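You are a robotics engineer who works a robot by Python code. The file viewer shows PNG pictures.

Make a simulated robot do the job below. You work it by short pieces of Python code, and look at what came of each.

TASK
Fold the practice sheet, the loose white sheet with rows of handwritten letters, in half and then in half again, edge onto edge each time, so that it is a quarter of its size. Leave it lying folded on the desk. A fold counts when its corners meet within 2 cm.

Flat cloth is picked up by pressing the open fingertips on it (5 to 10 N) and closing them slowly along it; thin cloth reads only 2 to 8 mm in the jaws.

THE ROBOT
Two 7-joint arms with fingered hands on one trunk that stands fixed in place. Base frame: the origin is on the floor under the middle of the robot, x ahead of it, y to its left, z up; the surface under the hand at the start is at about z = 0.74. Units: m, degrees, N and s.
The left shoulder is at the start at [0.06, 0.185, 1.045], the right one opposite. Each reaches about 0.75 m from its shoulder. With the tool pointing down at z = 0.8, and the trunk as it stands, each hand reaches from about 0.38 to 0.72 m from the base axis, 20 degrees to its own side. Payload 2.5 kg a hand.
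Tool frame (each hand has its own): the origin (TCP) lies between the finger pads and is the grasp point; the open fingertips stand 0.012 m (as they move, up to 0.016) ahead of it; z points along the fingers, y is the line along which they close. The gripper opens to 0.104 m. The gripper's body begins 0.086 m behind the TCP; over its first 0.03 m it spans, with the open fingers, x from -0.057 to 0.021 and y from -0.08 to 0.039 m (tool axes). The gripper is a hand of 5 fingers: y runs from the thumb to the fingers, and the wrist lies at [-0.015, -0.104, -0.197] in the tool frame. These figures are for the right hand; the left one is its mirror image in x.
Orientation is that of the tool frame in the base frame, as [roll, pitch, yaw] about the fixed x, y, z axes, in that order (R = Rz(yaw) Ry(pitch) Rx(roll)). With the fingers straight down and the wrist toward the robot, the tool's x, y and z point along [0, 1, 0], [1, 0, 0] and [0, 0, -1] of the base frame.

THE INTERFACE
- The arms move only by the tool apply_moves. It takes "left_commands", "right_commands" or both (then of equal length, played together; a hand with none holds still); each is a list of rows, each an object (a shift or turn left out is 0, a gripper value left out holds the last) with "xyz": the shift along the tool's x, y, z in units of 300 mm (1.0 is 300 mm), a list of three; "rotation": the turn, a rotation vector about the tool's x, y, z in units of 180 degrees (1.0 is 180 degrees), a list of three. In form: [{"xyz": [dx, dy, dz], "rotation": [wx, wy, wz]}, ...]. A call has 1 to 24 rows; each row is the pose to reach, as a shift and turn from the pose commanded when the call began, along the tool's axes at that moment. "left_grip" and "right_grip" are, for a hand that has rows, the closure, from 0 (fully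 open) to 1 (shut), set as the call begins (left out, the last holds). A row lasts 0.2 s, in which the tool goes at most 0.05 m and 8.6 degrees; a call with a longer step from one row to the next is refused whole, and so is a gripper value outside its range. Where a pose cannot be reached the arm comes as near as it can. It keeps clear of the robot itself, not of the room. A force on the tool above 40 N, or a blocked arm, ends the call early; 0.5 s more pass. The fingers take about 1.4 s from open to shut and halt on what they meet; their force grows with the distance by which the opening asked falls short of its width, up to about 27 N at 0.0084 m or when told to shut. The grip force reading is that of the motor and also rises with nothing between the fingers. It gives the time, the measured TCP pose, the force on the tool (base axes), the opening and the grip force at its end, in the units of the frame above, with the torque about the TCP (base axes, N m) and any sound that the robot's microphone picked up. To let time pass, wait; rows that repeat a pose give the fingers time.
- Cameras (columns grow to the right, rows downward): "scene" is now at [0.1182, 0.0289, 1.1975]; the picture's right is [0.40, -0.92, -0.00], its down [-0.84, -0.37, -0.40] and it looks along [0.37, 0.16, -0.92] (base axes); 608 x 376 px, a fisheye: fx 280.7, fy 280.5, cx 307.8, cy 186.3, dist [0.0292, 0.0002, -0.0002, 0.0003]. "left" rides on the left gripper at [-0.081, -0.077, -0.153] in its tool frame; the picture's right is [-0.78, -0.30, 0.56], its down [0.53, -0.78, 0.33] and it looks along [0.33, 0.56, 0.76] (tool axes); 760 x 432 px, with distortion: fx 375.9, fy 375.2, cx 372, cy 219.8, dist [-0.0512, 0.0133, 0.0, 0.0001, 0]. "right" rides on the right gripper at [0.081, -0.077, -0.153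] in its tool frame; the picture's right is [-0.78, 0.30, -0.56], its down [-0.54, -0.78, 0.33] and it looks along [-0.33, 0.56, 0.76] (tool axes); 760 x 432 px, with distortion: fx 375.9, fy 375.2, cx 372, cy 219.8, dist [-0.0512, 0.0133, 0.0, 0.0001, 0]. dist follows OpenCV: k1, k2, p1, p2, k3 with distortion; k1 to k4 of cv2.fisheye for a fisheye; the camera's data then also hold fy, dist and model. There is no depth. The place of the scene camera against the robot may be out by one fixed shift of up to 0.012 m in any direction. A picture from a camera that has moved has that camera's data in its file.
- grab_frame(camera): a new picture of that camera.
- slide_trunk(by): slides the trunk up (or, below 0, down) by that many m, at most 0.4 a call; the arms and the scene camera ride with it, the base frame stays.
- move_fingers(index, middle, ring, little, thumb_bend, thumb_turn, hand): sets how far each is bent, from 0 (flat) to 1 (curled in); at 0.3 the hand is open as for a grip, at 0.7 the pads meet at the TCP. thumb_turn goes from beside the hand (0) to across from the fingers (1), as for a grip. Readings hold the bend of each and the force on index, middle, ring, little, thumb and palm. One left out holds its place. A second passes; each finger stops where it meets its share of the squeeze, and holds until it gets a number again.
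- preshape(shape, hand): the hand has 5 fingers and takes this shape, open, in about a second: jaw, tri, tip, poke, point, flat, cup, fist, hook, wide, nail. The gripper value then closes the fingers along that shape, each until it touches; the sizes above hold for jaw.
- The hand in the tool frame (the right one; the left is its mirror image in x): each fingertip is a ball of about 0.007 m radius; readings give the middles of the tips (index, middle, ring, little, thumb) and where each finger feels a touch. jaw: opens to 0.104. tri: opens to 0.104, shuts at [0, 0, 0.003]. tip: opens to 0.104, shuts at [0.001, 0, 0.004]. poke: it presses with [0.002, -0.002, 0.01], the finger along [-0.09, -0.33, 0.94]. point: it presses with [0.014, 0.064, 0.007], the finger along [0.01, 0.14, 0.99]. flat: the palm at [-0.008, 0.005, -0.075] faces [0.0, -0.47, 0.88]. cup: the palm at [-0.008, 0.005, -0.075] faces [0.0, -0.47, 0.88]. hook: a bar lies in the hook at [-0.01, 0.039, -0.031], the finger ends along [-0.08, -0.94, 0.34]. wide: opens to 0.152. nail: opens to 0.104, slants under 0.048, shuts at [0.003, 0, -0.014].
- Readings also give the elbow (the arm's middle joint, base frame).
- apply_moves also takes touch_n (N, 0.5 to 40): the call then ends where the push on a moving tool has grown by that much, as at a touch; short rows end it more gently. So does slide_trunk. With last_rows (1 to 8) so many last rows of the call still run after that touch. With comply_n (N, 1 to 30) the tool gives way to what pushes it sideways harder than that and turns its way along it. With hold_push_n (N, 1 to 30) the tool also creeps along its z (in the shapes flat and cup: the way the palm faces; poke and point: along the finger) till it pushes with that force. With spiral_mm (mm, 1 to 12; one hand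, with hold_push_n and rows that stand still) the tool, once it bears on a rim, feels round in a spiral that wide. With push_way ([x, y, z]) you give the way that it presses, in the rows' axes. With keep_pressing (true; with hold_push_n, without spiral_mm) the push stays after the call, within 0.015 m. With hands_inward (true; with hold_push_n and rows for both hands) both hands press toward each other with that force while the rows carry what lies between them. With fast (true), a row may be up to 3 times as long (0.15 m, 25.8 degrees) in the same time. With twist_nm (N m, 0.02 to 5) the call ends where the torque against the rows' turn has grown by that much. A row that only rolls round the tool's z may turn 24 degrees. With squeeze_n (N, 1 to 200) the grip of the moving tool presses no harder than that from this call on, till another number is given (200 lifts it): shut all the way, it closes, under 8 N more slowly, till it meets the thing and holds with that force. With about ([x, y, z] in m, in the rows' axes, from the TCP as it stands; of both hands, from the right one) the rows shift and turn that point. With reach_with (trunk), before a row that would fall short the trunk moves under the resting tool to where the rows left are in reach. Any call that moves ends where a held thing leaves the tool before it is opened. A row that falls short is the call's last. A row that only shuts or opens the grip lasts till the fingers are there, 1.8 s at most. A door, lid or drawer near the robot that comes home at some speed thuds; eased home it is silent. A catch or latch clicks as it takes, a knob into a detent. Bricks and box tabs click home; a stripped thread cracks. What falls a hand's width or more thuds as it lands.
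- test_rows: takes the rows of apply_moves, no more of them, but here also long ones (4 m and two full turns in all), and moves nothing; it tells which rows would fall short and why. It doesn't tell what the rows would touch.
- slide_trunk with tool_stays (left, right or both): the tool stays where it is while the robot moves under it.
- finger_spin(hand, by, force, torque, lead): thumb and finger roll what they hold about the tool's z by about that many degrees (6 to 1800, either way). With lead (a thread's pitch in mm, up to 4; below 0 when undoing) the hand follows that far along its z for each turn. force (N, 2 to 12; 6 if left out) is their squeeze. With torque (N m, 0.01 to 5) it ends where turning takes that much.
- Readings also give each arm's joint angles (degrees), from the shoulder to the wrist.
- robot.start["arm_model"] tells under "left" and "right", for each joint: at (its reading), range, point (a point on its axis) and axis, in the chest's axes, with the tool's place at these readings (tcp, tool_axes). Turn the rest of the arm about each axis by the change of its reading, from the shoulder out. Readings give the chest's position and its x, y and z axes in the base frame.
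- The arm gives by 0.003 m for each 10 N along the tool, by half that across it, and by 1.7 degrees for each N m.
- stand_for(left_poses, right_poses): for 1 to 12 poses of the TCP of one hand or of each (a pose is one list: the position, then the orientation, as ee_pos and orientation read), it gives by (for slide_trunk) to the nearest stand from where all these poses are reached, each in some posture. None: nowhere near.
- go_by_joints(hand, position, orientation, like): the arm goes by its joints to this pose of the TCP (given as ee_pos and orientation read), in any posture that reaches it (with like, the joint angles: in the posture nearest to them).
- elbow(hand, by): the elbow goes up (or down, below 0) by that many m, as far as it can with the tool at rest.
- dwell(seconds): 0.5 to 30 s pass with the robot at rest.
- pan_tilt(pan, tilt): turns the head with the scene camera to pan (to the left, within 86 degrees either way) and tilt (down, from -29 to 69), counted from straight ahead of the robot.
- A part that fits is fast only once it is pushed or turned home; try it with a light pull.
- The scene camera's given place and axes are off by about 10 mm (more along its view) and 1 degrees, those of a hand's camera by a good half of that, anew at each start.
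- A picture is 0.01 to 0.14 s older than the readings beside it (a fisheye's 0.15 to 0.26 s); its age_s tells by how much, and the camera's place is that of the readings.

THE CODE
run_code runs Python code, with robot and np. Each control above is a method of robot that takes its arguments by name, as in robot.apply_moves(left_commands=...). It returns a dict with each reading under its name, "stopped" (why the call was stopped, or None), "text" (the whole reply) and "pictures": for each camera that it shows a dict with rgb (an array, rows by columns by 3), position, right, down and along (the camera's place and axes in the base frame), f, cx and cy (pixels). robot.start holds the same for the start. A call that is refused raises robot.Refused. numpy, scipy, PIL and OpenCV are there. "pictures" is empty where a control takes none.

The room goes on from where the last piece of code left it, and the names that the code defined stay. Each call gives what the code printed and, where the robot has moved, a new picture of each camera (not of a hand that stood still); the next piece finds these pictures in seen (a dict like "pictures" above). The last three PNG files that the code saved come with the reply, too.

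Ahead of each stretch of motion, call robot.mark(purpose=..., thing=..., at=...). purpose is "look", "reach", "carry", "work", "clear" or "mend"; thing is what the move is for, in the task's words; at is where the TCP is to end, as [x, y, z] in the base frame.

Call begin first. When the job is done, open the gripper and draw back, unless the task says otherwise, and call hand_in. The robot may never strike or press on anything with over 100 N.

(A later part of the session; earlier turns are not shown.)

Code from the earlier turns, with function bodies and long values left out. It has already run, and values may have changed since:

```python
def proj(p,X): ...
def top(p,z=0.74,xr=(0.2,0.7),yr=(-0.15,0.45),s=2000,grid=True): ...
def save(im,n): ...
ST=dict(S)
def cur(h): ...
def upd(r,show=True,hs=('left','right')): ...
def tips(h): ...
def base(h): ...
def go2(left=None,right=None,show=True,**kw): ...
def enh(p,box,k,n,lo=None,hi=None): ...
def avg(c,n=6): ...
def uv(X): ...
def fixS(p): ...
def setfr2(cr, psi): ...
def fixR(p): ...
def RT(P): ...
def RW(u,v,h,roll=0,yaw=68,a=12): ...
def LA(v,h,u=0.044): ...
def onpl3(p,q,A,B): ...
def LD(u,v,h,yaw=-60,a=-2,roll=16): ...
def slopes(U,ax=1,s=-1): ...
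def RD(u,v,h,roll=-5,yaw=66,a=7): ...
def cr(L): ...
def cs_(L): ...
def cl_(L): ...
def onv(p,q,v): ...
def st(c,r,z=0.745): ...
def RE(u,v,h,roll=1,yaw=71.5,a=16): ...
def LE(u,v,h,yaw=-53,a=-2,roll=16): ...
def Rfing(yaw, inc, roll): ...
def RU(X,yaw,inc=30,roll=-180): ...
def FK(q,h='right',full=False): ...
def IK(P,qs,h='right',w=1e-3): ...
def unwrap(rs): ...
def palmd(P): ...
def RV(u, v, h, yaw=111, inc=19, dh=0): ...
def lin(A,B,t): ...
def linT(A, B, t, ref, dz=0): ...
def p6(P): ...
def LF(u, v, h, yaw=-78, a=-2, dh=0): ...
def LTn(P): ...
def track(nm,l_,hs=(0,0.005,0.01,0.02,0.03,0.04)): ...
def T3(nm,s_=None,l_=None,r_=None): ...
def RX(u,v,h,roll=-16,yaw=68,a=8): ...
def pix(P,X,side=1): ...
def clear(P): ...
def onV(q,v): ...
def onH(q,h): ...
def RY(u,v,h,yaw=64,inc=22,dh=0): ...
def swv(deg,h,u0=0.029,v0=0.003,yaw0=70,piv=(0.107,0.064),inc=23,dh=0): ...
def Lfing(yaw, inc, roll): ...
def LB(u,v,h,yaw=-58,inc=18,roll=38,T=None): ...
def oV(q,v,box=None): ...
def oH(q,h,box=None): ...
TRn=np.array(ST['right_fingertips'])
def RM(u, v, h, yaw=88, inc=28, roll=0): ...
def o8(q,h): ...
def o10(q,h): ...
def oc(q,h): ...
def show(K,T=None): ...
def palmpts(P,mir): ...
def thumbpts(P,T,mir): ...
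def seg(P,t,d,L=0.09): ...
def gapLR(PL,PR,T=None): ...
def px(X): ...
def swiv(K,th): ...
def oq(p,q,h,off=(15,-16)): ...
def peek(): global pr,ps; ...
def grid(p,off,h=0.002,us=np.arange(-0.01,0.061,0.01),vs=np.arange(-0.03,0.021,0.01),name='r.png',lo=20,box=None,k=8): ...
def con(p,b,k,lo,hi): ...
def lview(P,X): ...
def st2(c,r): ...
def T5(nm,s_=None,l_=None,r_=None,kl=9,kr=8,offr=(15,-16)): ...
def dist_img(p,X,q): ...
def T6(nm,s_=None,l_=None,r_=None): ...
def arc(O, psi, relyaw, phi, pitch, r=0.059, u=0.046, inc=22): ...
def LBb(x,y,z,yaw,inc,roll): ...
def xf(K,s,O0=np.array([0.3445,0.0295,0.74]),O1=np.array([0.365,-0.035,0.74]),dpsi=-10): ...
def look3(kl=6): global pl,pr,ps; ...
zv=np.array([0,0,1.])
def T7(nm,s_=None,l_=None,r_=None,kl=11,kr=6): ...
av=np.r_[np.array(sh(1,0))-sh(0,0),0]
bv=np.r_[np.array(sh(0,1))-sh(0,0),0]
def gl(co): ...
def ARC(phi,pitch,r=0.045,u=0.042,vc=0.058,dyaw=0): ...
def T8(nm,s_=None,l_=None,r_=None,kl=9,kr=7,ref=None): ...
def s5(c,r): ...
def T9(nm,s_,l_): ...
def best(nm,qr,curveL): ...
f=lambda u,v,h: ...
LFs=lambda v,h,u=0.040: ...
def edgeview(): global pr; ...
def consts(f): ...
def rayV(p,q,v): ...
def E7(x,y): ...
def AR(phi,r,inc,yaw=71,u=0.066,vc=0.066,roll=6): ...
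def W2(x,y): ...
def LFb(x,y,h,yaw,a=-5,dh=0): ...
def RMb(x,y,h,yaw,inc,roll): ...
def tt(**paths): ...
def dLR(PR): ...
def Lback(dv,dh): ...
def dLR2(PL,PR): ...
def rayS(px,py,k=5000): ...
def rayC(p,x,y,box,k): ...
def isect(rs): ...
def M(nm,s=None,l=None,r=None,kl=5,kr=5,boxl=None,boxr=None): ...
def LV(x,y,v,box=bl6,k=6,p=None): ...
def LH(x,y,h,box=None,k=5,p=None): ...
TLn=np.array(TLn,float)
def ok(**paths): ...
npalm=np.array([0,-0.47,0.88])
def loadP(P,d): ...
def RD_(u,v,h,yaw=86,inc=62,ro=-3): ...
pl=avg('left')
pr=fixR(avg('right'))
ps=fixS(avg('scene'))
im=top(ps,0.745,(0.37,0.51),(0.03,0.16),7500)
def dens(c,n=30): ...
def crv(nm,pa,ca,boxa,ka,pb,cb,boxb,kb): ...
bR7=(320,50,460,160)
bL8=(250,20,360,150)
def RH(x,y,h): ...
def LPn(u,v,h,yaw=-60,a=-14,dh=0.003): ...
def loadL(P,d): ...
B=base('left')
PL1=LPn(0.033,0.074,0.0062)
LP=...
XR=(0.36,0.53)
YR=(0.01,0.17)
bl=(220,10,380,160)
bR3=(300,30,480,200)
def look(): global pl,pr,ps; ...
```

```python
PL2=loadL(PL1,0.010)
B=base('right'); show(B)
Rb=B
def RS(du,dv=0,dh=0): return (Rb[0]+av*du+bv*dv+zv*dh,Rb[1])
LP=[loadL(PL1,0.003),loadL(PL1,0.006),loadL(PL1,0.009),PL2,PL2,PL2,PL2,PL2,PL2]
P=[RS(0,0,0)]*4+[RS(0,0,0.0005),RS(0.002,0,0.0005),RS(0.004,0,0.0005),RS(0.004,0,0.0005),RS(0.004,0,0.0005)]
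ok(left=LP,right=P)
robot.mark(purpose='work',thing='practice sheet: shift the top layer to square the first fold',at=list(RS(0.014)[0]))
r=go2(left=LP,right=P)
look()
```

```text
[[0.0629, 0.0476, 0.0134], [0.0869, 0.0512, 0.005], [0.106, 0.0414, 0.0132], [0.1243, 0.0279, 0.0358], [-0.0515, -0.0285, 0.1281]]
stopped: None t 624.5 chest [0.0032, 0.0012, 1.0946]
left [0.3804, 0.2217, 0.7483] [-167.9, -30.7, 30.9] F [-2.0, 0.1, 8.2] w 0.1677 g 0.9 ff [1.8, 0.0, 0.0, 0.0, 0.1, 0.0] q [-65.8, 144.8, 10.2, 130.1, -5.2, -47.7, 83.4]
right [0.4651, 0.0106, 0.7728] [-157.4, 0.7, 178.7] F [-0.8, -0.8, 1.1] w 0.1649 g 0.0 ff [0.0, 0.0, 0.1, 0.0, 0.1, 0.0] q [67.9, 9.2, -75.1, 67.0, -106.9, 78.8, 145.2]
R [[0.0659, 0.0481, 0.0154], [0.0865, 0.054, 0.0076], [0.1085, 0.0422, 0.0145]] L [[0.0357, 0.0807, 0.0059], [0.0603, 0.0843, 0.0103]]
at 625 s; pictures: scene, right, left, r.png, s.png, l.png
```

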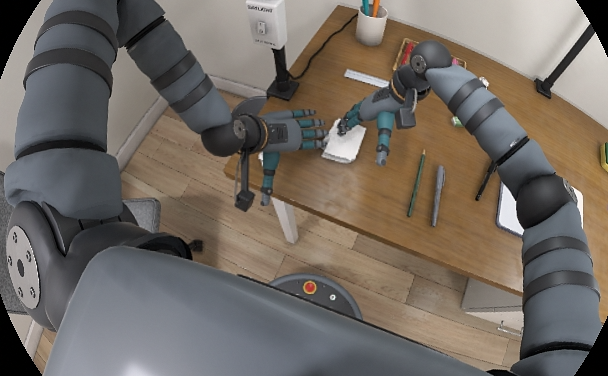

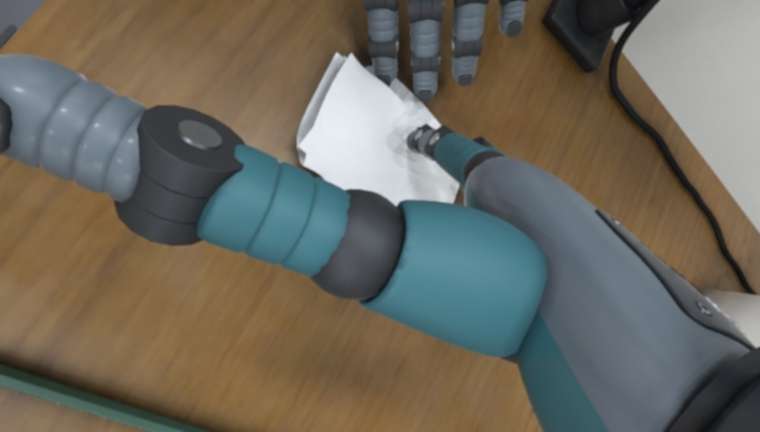

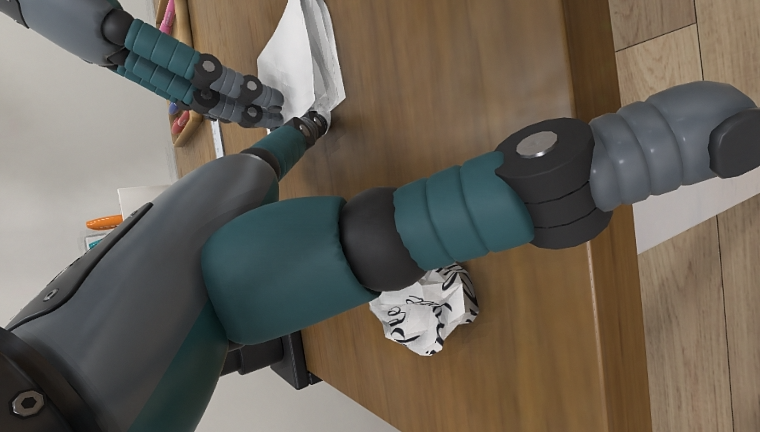

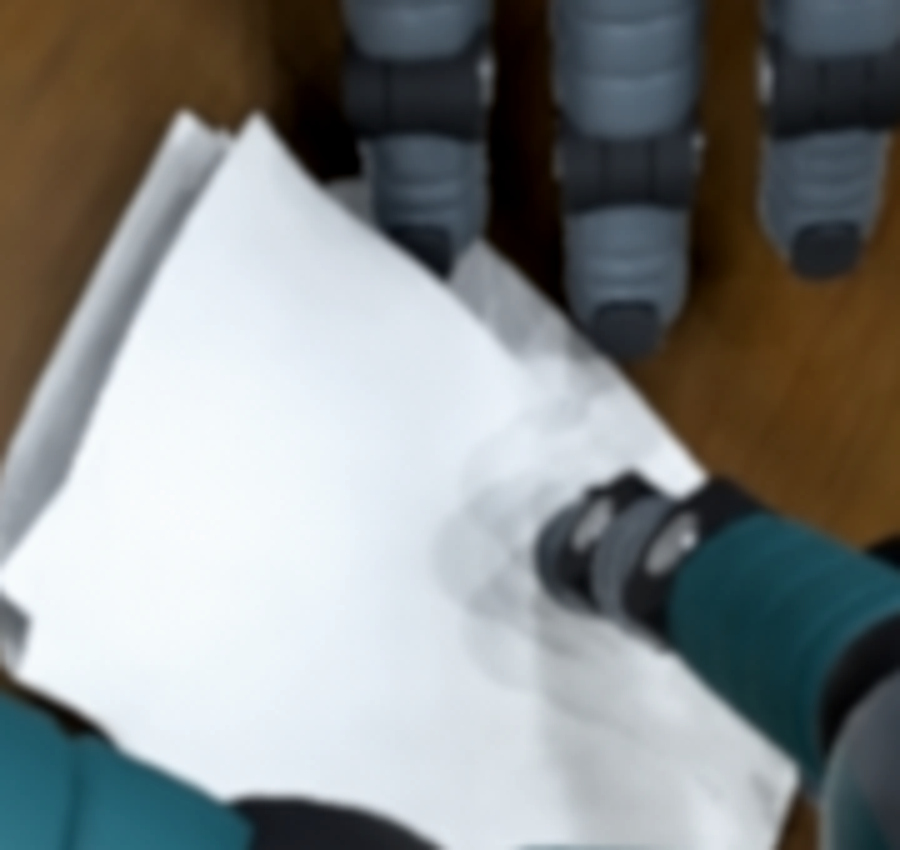

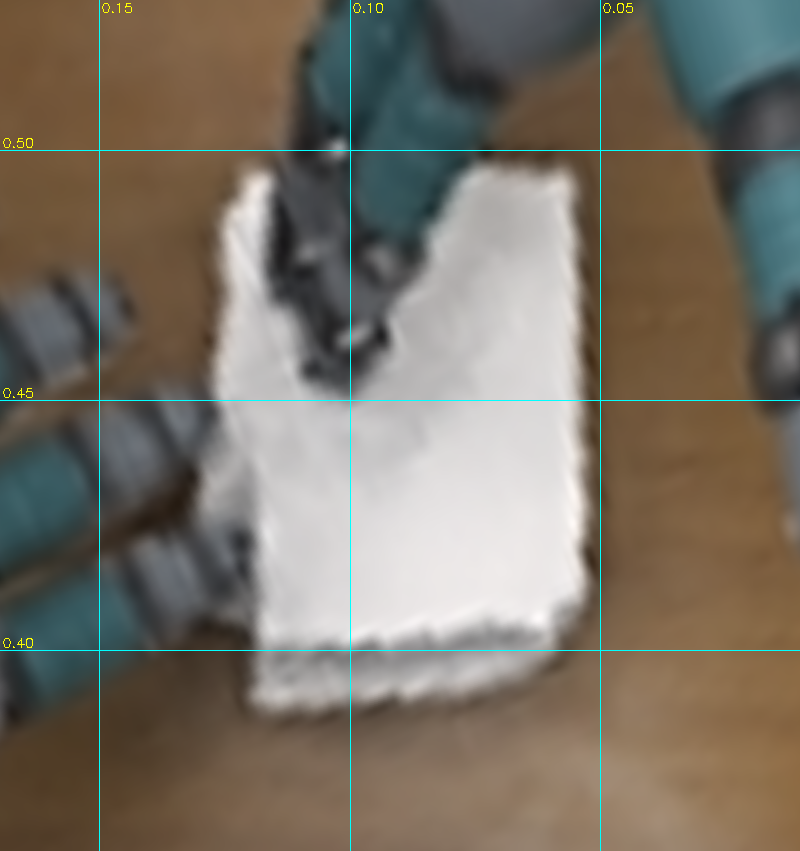

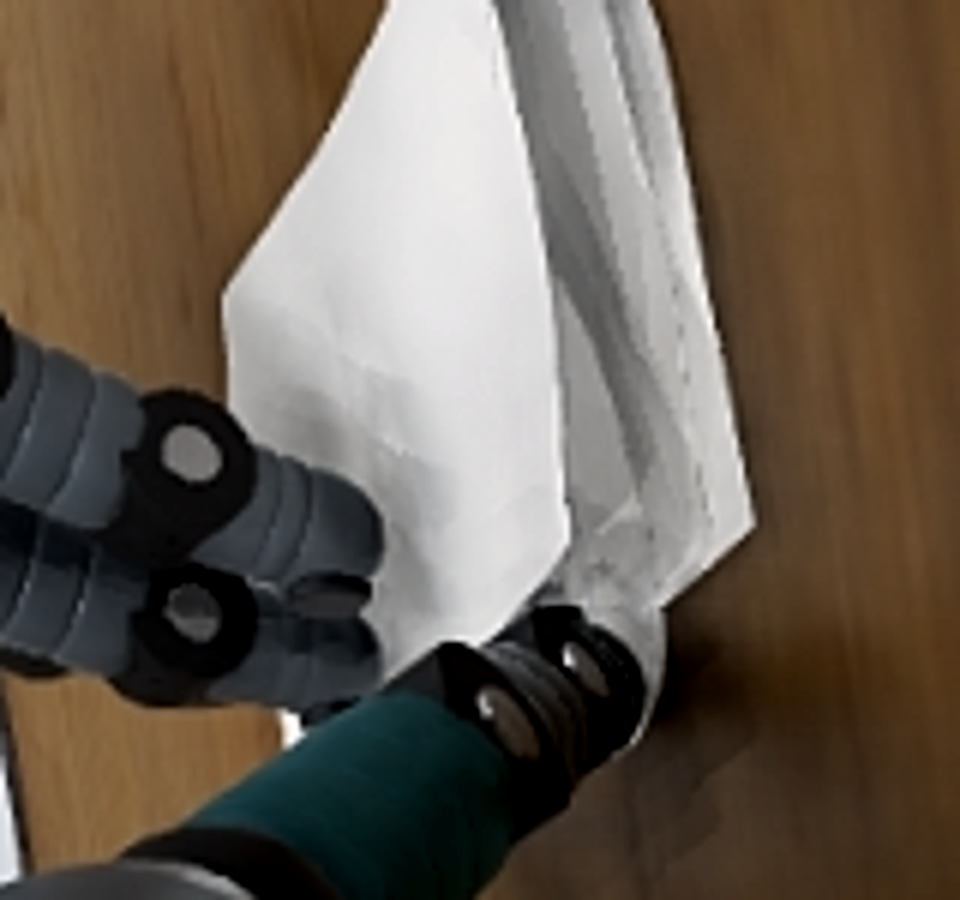

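```python
P=[RS(0.0065,-0.0003,0.0003),RS(0.009,-0.0006,0.0002),RS(0.009,-0.0006,0.0002),RS(0.009,-0.0006,0.0002)]
LP=[PL2]*len(P)
r=go2(left=LP,right=P)
look()
```

```text
stopped: None t 625.8 chest [0.0037, 0.0015, 1.0964]
left [0.3816, 0.2223, 0.7459] [-166.7, -30.9, 30.6] F [0.4, 1.0, 3.2] w 0.1687 g 0.5 ff [0.4, 1.3, 0.1, 0.0, 0.0, 0.0] q [-66.1, 145.8, 10.2, 129.9, -3.8, -48.0, 83.1]
right [0.4701, 0.0096, 0.7726] [-157.3, 0.7, 178.7] F [-1.3, -0.3, 1.8] w 0.1649 g 0.2 ff [0.0, 0.0, 0.1, 0.1, 0.0, 0.1] q [68.3, 8.8, -74.9, 65.4, -106.6, 78.7, 144.0]
R [[0.0707, 0.0463, 0.015], [0.0909, 0.051, 0.0077], [0.1132, 0.0404, 0.0141]] L [[0.0362, 0.0736, 0.0061], [0.0634, 0.0846, 0.0063]]
at 626 s; pictures: scene, right, r.png, s.png, l.png
```

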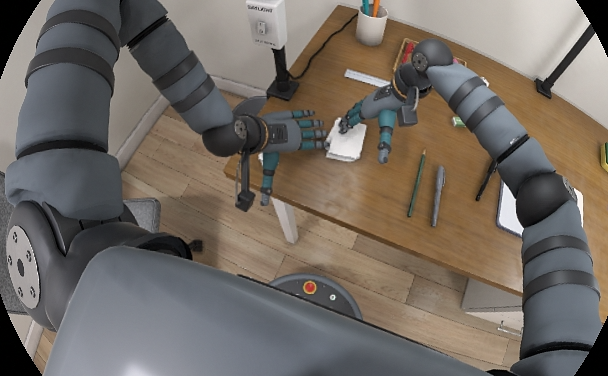

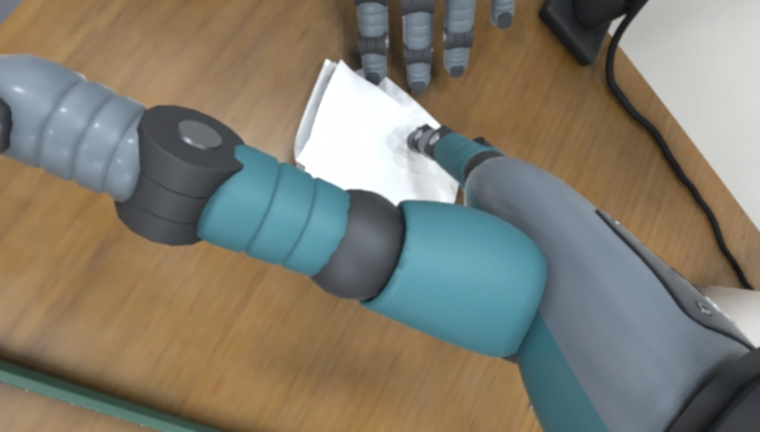

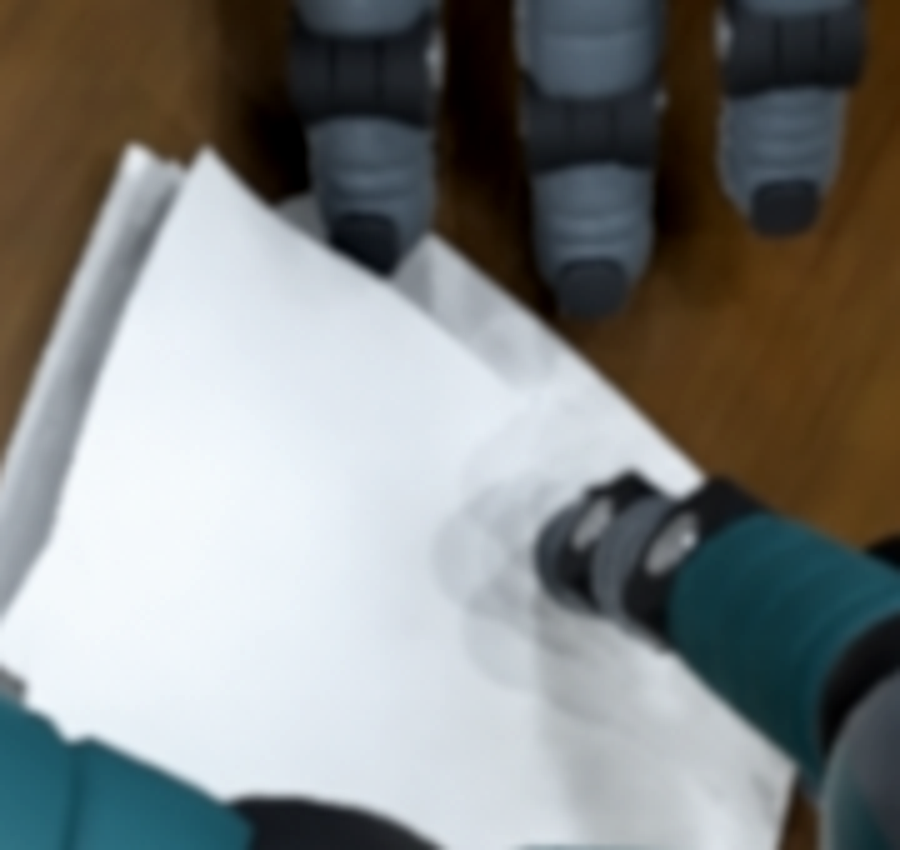

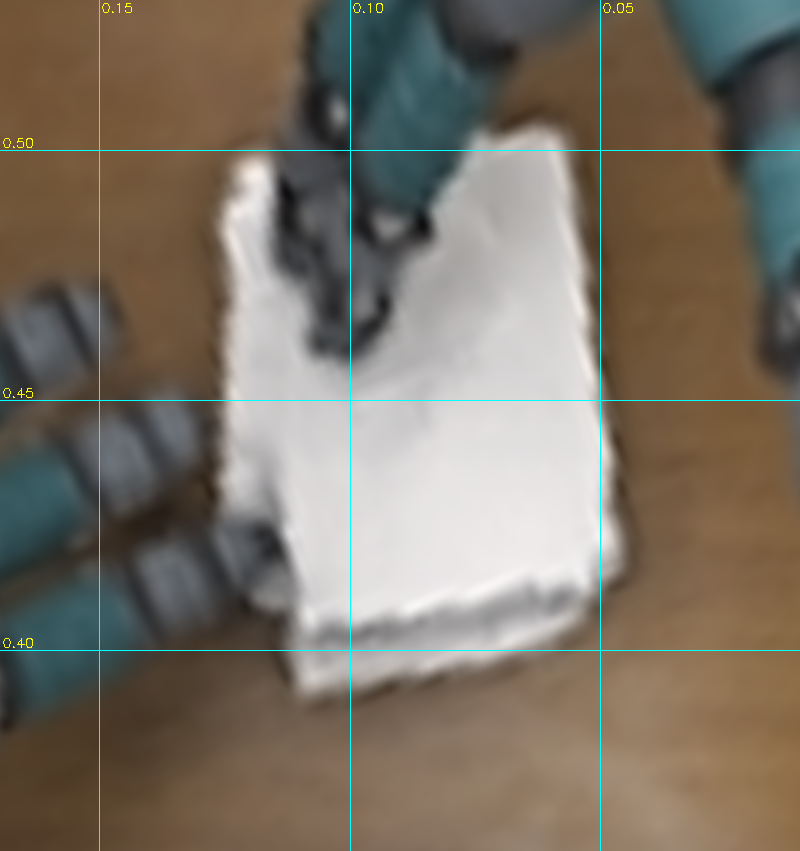

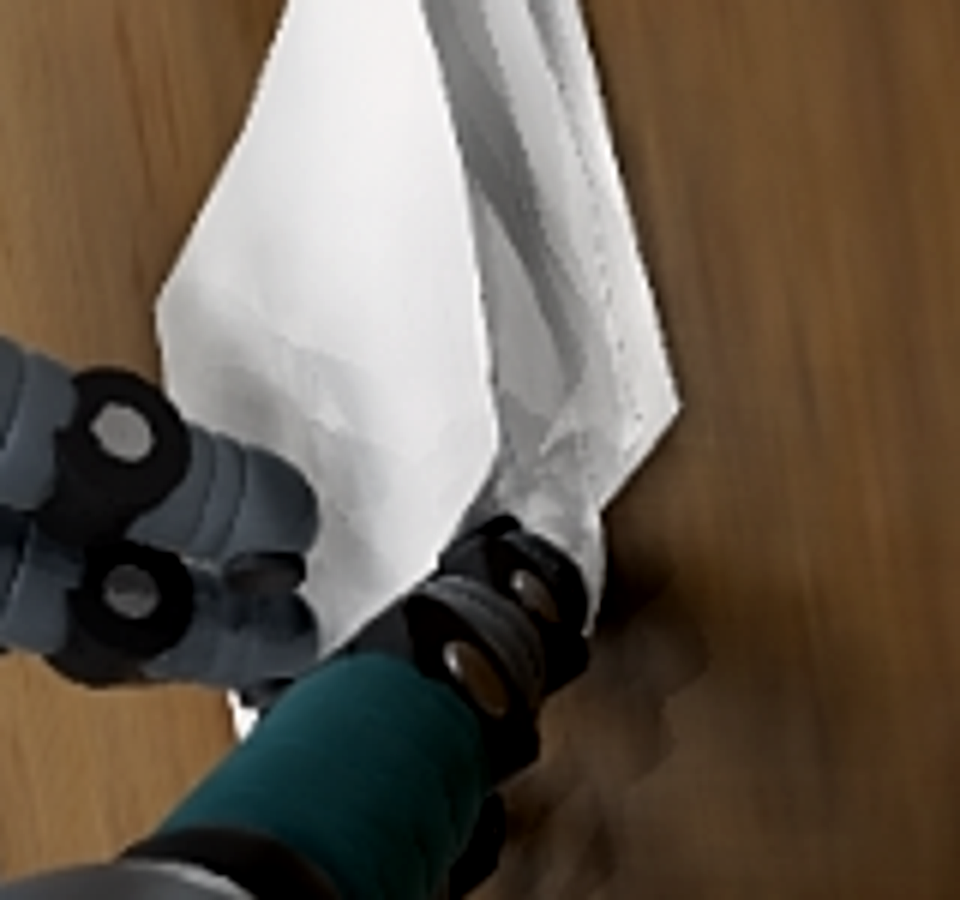

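```python
PL3=(PL2[0]+np.array([0,0,-0.002]),PL2[1])
P=[RS(0.009,-0.0006,0.0002),RS(0.0115,-0.001,0.0002),RS(0.014,-0.0014,0.0002),RS(0.014,-0.0014,0.0002),RS(0.014,-0.0014,0.0002)]
LP=[PL3]*len(P); ok(left=LP,right=P); print(palmd(PL3))
r=go2(left=LP,right=P)
look()
```

```text
[0.026 0.018]
stopped: None t 627.3 chest [0.0035, 0.001, 1.0965]
left [0.3818, 0.2224, 0.747] [-167.4, -30.6, 31.2] F [3.7, -3.0, 6.6] w 0.1673 g 1.6 ff [2.4, 0.0, 0.1, 0.0, 0.0, 0.1] q [-65.6, 145.1, 10.2, 129.9, -4.2, -47.4, 83.3]
right [0.4764, 0.0077, 0.7716] [-157.4, 0.7, 178.8] F [-1.0, 0.1, 1.2] w 0.1649 g 0.1 ff [0.0, 0.0, 0.0, 0.1, 0.0, 0.0] q [68.6, 8.1, -74.7, 63.1, -106.3, 78.5, 142.4]
R [[0.0765, 0.0435, 0.0142], [0.0966, 0.0483, 0.0068], [0.119, 0.0377, 0.0133]] L [[0.0379, 0.0803, 0.0055], [0.0627, 0.0844, 0.0075]]
at 627 s; pictures: scene, right, r.png, s.png, l.png
```

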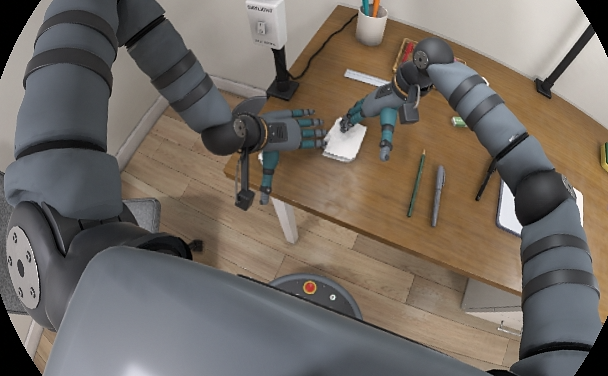

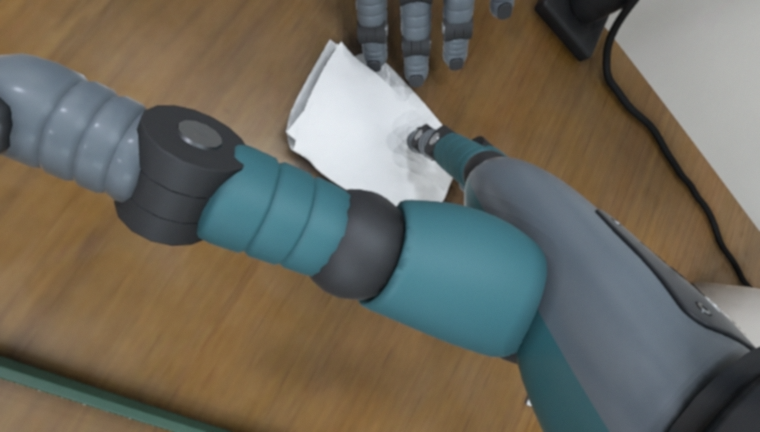

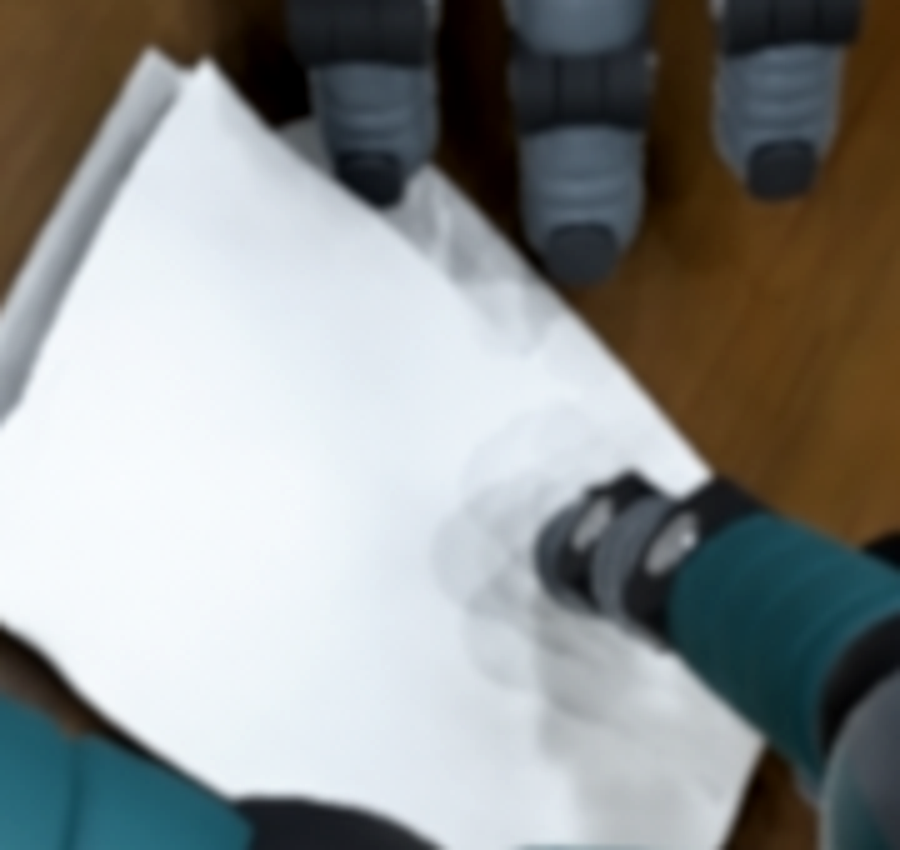

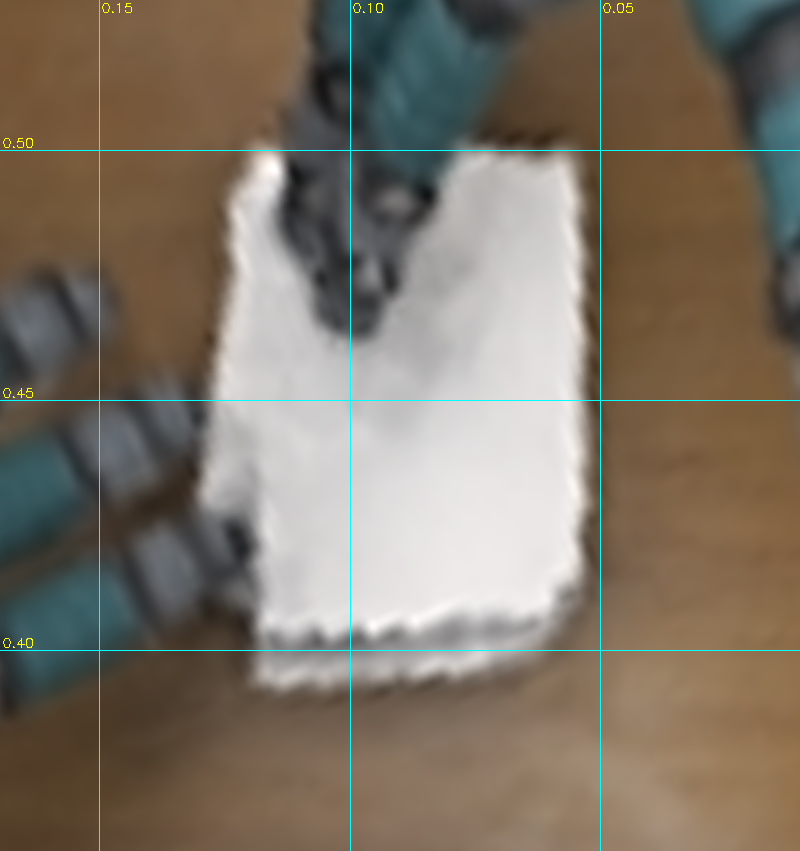

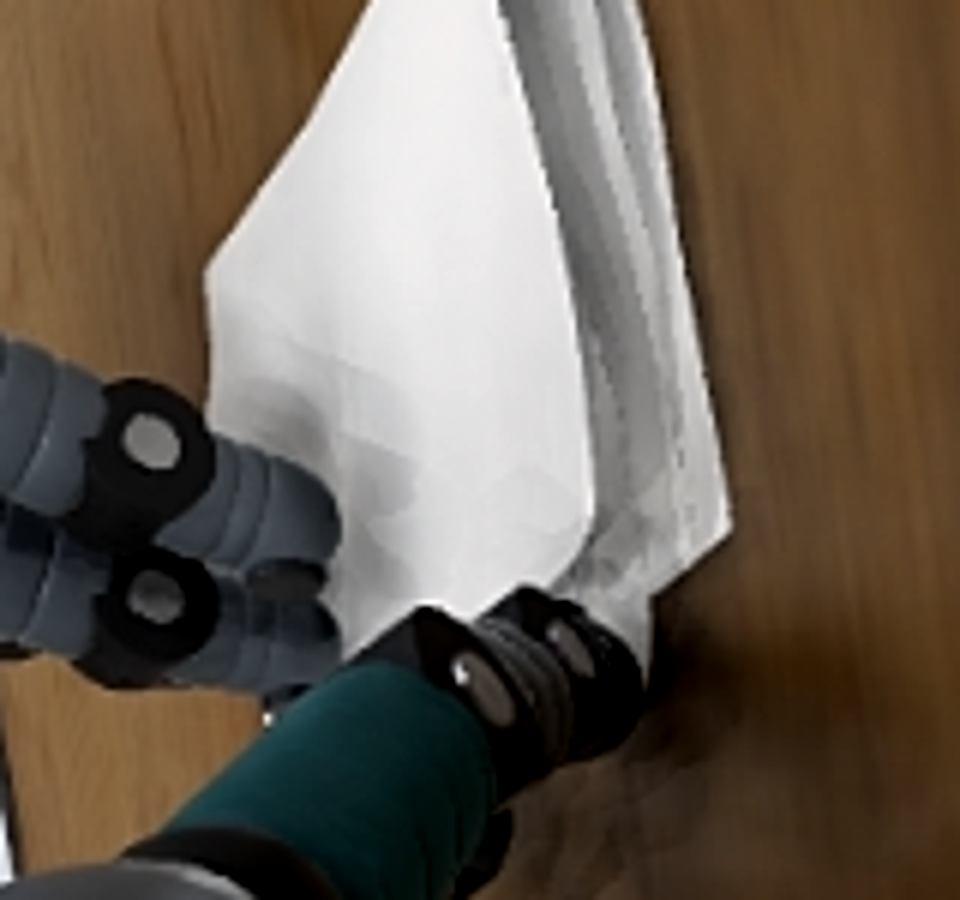

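```python
setfr2([0.395,0.054],0)
def RD_(u,v,h,yaw=86,inc=62,ro=-3): return RM(u,v,h,yaw,inc,ro)
show(base('right'))
P=[RD_(0.092,0.053,0.012),RD_(0.085,0.053,0.024),RD_(0.070,0.052,0.036),RD_(0.062,0.051,0.040)]
ok(right=P)
robot.mark(purpose='mend',thing='practice sheet: take the top layer further from the spine',at=list(RD_(0.058,0.053,0.005)[0]))
r=go2(right=P)
r=robot.move_fingers(hand='right',index=0.95,ring=0.95,little=0.95); upd(r,True,hs=['right'])
C=cur('right'); print(((tips('right')-C[0])@C[1]).round(4)); print(ST['right_bend'])
look()
```

```text
[[0.0726, 0.0447, 0.0136], [0.0958, 0.052, 0.0052], [0.1161, 0.0454, 0.0134], [0.1363, 0.0349, 0.036], [-0.0285, -0.0483, 0.1283]]
stopped: None t 628.8 chest [0.0048, -0.0, 1.096]
right [0.4418, 0.0052, 0.8075] [-157.1, 0.8, 178.5] F [-0.8, 0.3, 1.0] w 0.1649 g 0.1 ff [0.1, 0.0, 0.0, 0.0, 0.0, 0.0] q [70.0, 13.6, -73.9, 79.2, -105.8, 83.7, 152.9]
stopped: None t 630.1 chest [0.0046, 0.0, 1.095]
right [0.4425, 0.0058, 0.8085] [-157.1, 0.7, 178.6] F [0.3, -0.8, 0.1] w 0.1451 g 0.0 ff [0.0, 0.0, 0.0, 0.0, 0.0, 0.0] q [70.0, 13.6, -73.9, 79.1, -105.8, 83.7, 152.8]
[[ 0.0119  0.0436  0.0058]
 [-0.0114  0.1005 -0.0152]
 [-0.0323  0.0373  0.0038]
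 [-0.0571  0.031  -0.0109]
 [ 0.1074 -0.0434 -0.0881]]
[0.4, 0.04, 0.45, 0.5, 0.05, 0.02]
R [[0.0368, -0.01, 0.046], [0.0616, 0.05, 0.0435], [0.0808, -0.0161, 0.0509]] L [[0.0252, 0.0685, 0.0048], [0.0505, 0.083, 0.0058]]
at 630 s; pictures: scene, right, r.png, s.png, l.png
```

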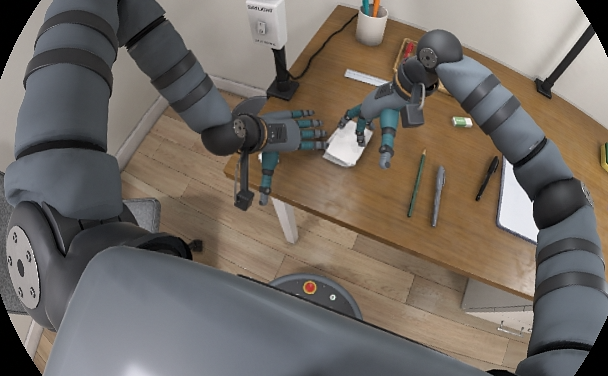

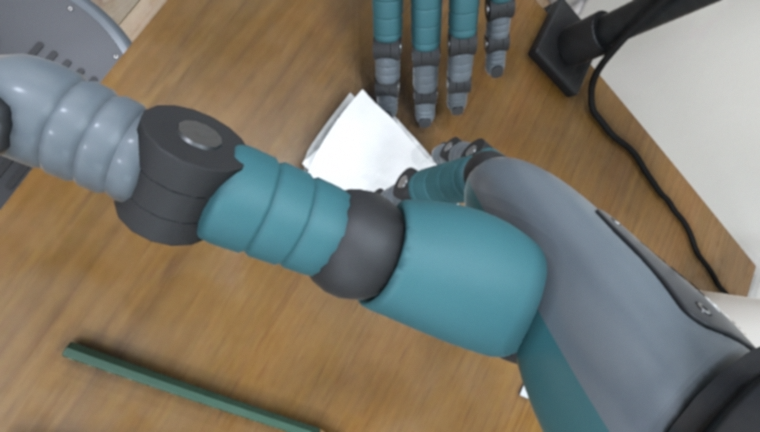

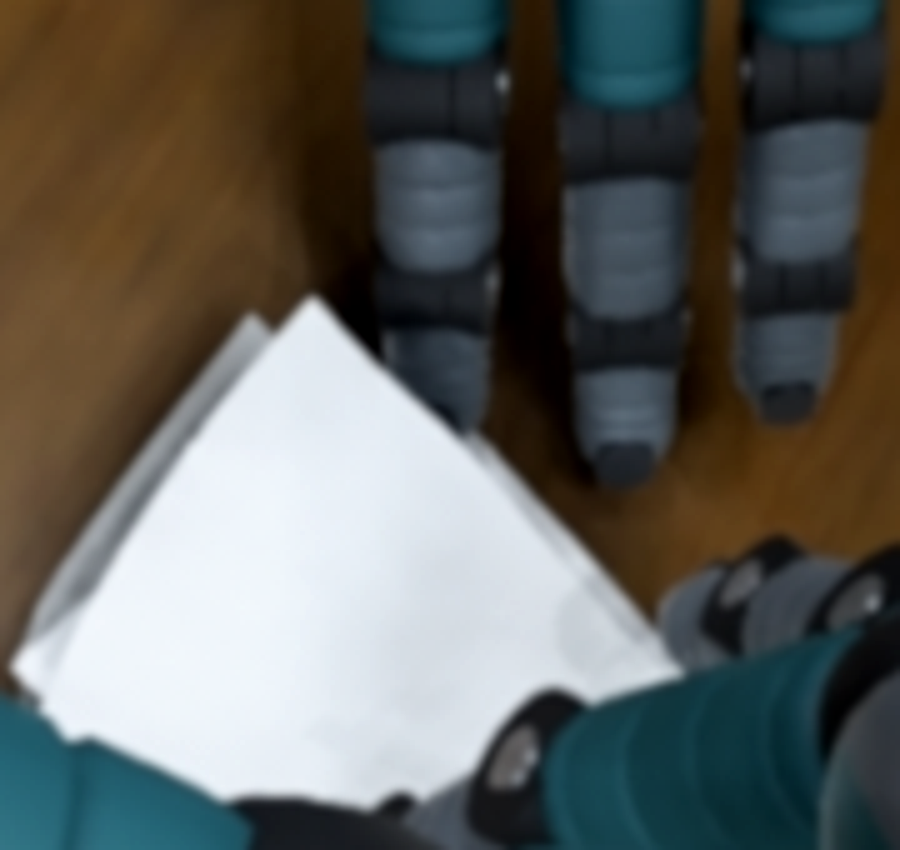

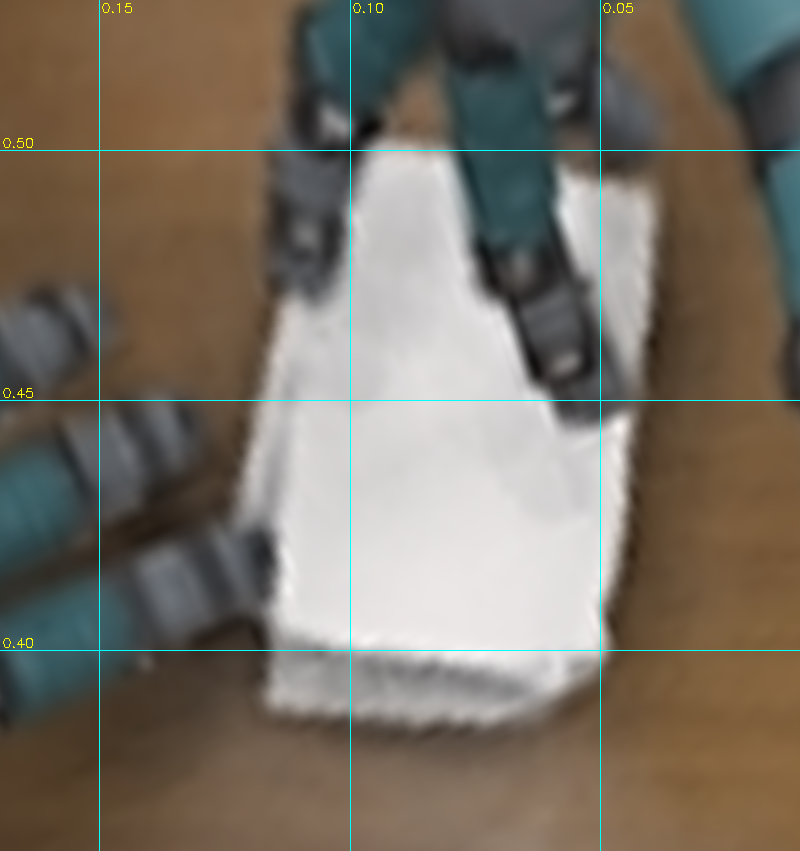

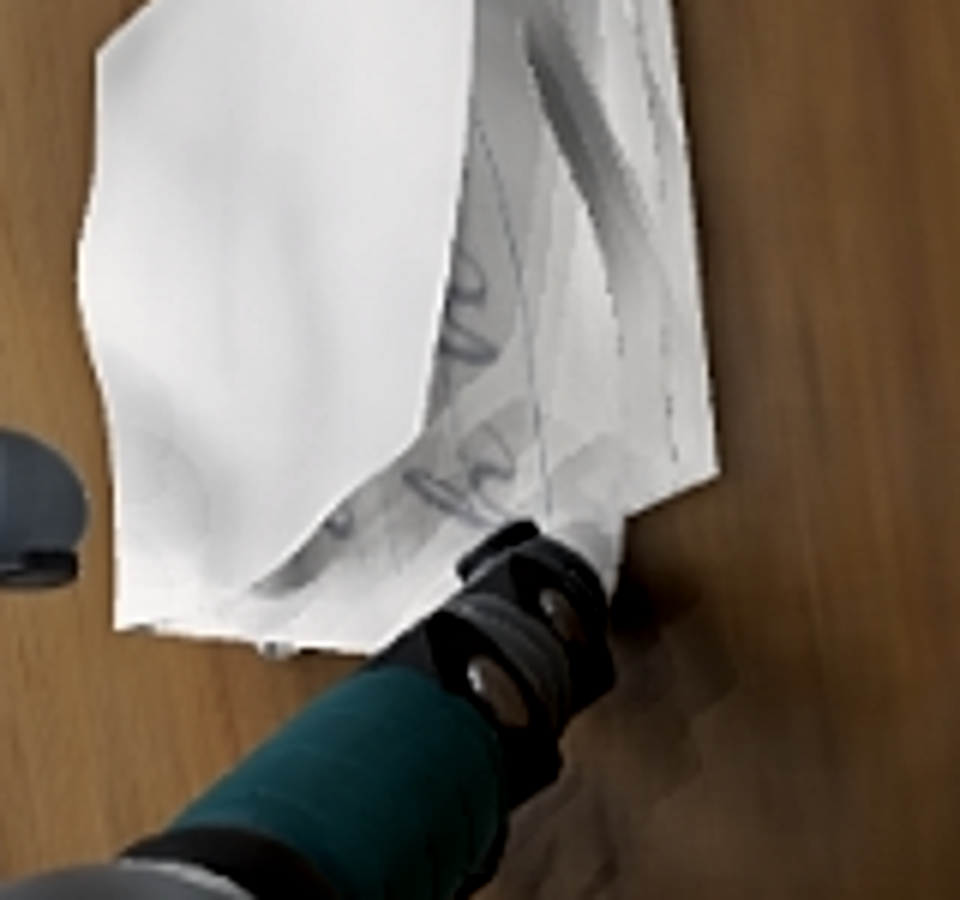

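```python
r=robot.move_fingers(hand='right',index=0.95,ring=0.95,little=0.95); upd(r,True,hs=['right','left'])
C=cur('right'); print(((tips('right')-C[0])@C[1]).round(4)); print(ST['right_bend'],ST['left_bend'])
look()
```

```text
stopped: None t 631.5 chest [0.0045, 0.0007, 1.0951]
right [0.4435, 0.0058, 0.8067] [-157.1, 0.7, 178.6] F [0.3, -0.3, 0.2] w 0.117 g 0.1 ff [0.1, 0.0, 0.0, 0.0, 0.0, 0.0] q [70.0, 13.5, -73.9, 79.0, -105.8, 83.6, 152.7]
left [0.3809, 0.2202, 0.7477] [-167.8, -30.5, 31.2] F [2.5, -1.8, 9.1] w 0.1668 g 0.9 ff [2.3, 0.0, 0.1, 0.0, 0.0, 0.0] q [-65.6, 144.9, 10.2, 129.9, -4.7, -47.2, 83.3]
[[ 0.006  -0.0125 -0.0122]
 [-0.0114  0.1005 -0.0152]
 [-0.0247 -0.0167 -0.0214]
 [-0.0389 -0.016  -0.0272]
 [ 0.1074 -0.0434 -0.0881]]
[0.79, 0.04, 0.81, 0.81, 0.05, 0.02] [0.0, 0.0, 0.0, 0.0, 0.01, 0.05]
R [[0.0421, -0.0548, 0.0827], [0.0626, 0.05, 0.0417], [0.0727, -0.0559, 0.0932]] L [[0.0272, 0.0749, 0.0052], [0.0515, 0.0808, 0.0088]]
at 631 s; pictures: scene, right, r.png, s.png, l.png
```

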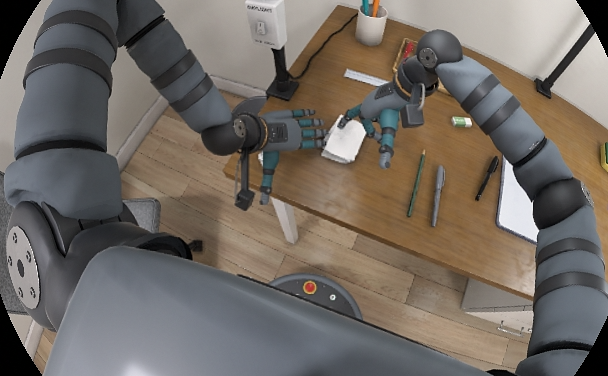

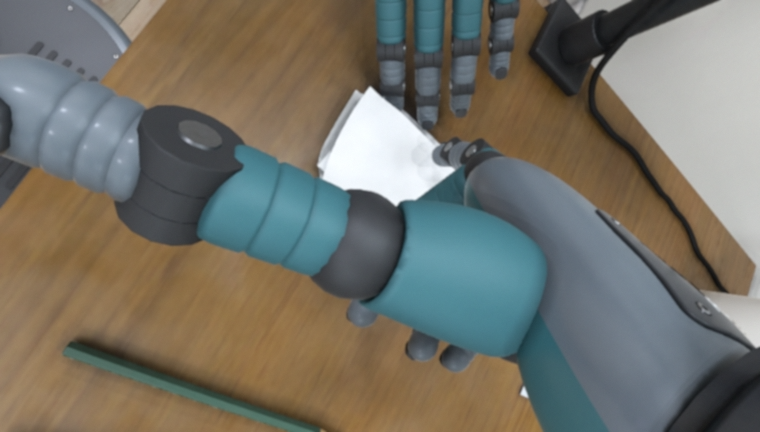

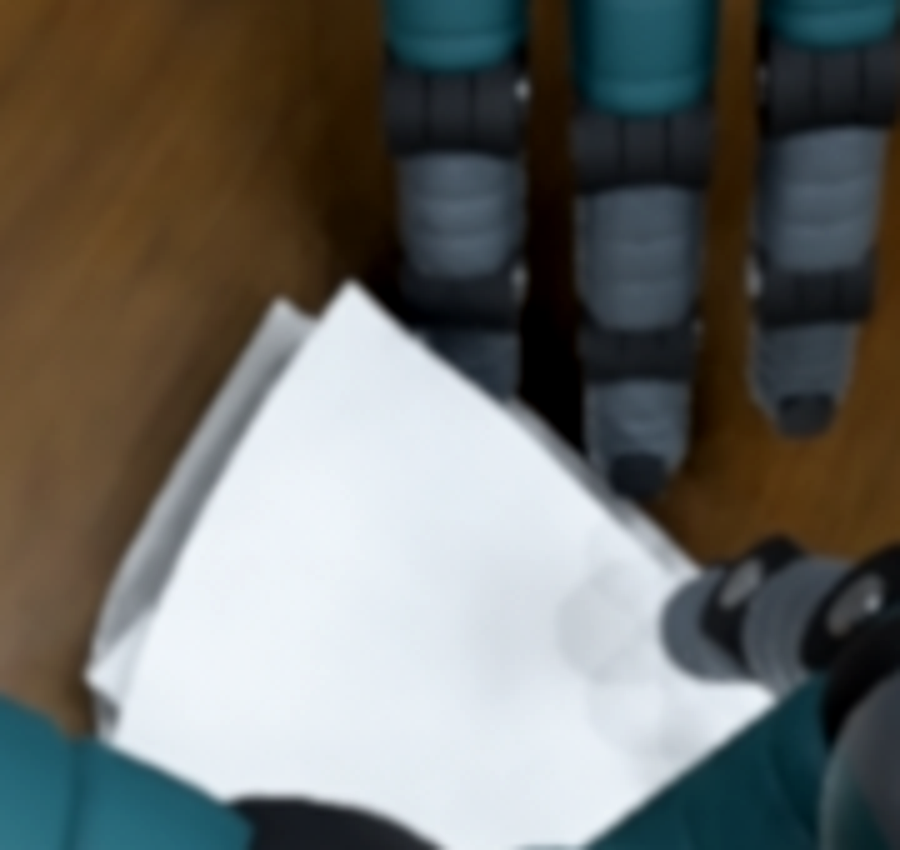

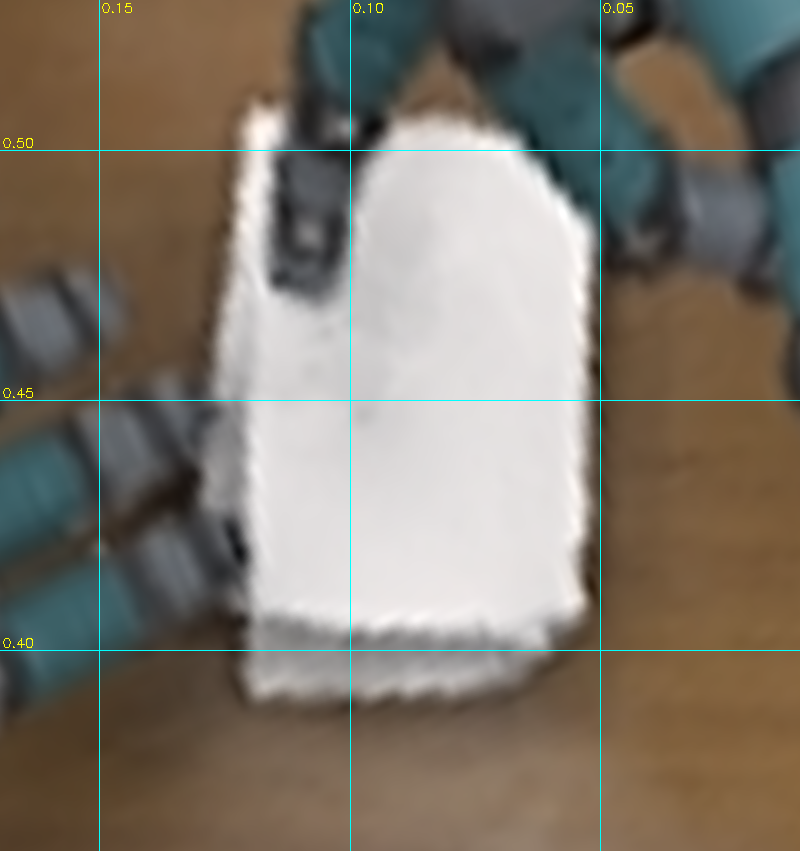

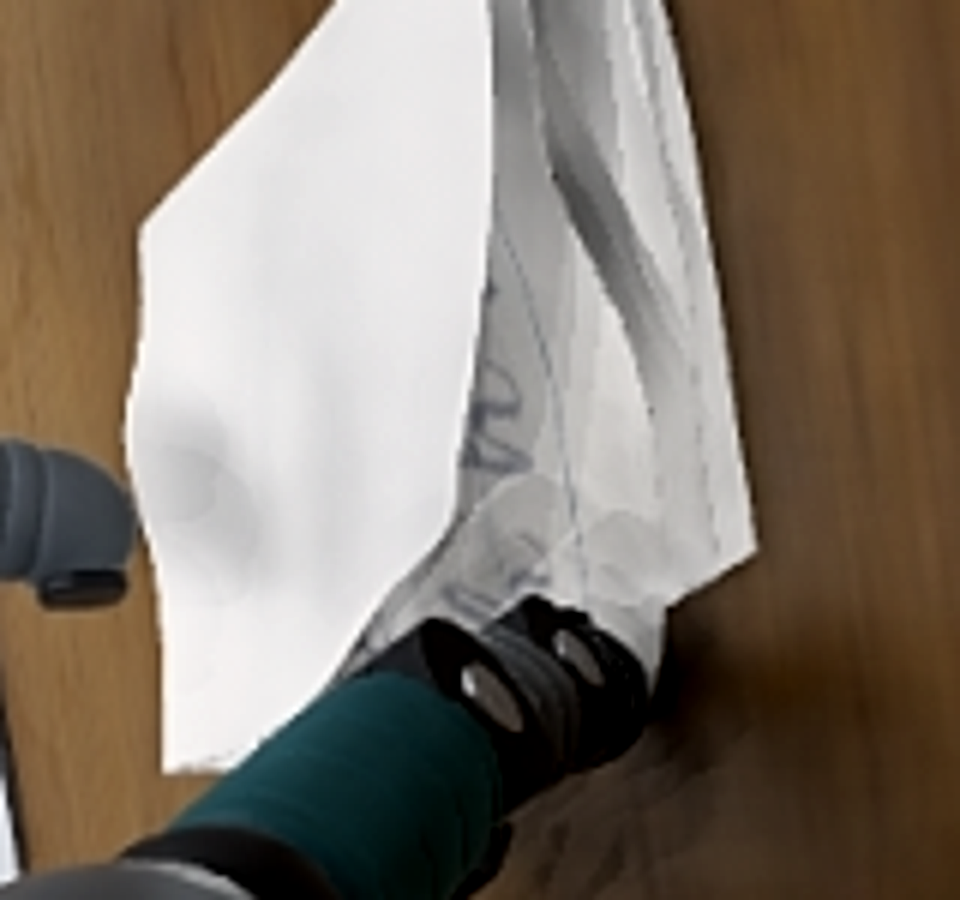

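```python
TRs=np.array(TRn,float).copy()   # straight-finger set
print(TRs[1])
PL4=loadL(PL1,0.0055); show(PL4,TLn[:2])
P=[RD_(0.061,0.051,0.032),RD_(0.060,0.052,0.022),RD_(0.060,0.053,0.014),RD_(0.060,0.053,0.008)]+[RD_(0.060,0.053,0.0052)]*3
LP=[loadL(PL1,0.009),loadL(PL1,0.007)]+[PL4]*5
ok(left=LP,right=P+[RD_(0.078,0.053,0.005)])
robot.mark(purpose='work',thing='practice sheet: shift the top layer to square the first fold',at=list(RD_(0.075,0.053,0.005)[0]))
r=go2(left=LP,right=P)
look()
```

```text
[-0.0114  0.1016 -0.0138]
[[0.025, 0.0717, 0.0019], [0.0493, 0.08, 0.0049]]
stopped: None t 633.4 chest [0.0032, -0.0001, 1.0988]
left [0.3781, 0.2198, 0.7507] [-166.6, -30.2, 30.2] F [-1.9, 1.6, 4.2] w 0.1678 g 0.4 ff [1.1, 0.0, 0.1, 0.1, 0.0, 0.1] q [-66.2, 143.7, 11.8, 130.3, -2.1, -47.3, 79.6]
right [0.4414, 0.0103, 0.7724] [-157.4, 0.8, 178.4] F [0.2, -1.4, 1.6] w 0.1028 g 0.0 ff [0.1, 0.0, 0.0, 0.0, 0.1, 0.1] q [66.2, 12.7, -76.0, 76.6, -108.6, 79.1, 151.5]
R [[0.0419, -0.044, 0.0731], [0.0609, 0.0546, 0.008], [0.0697, -0.038, 0.0877]] L [[0.0242, 0.0732, 0.0076], [0.0481, 0.0799, 0.0098]]
at 633 s; pictures: scene, right, left, r.png, s.png, l.png
```

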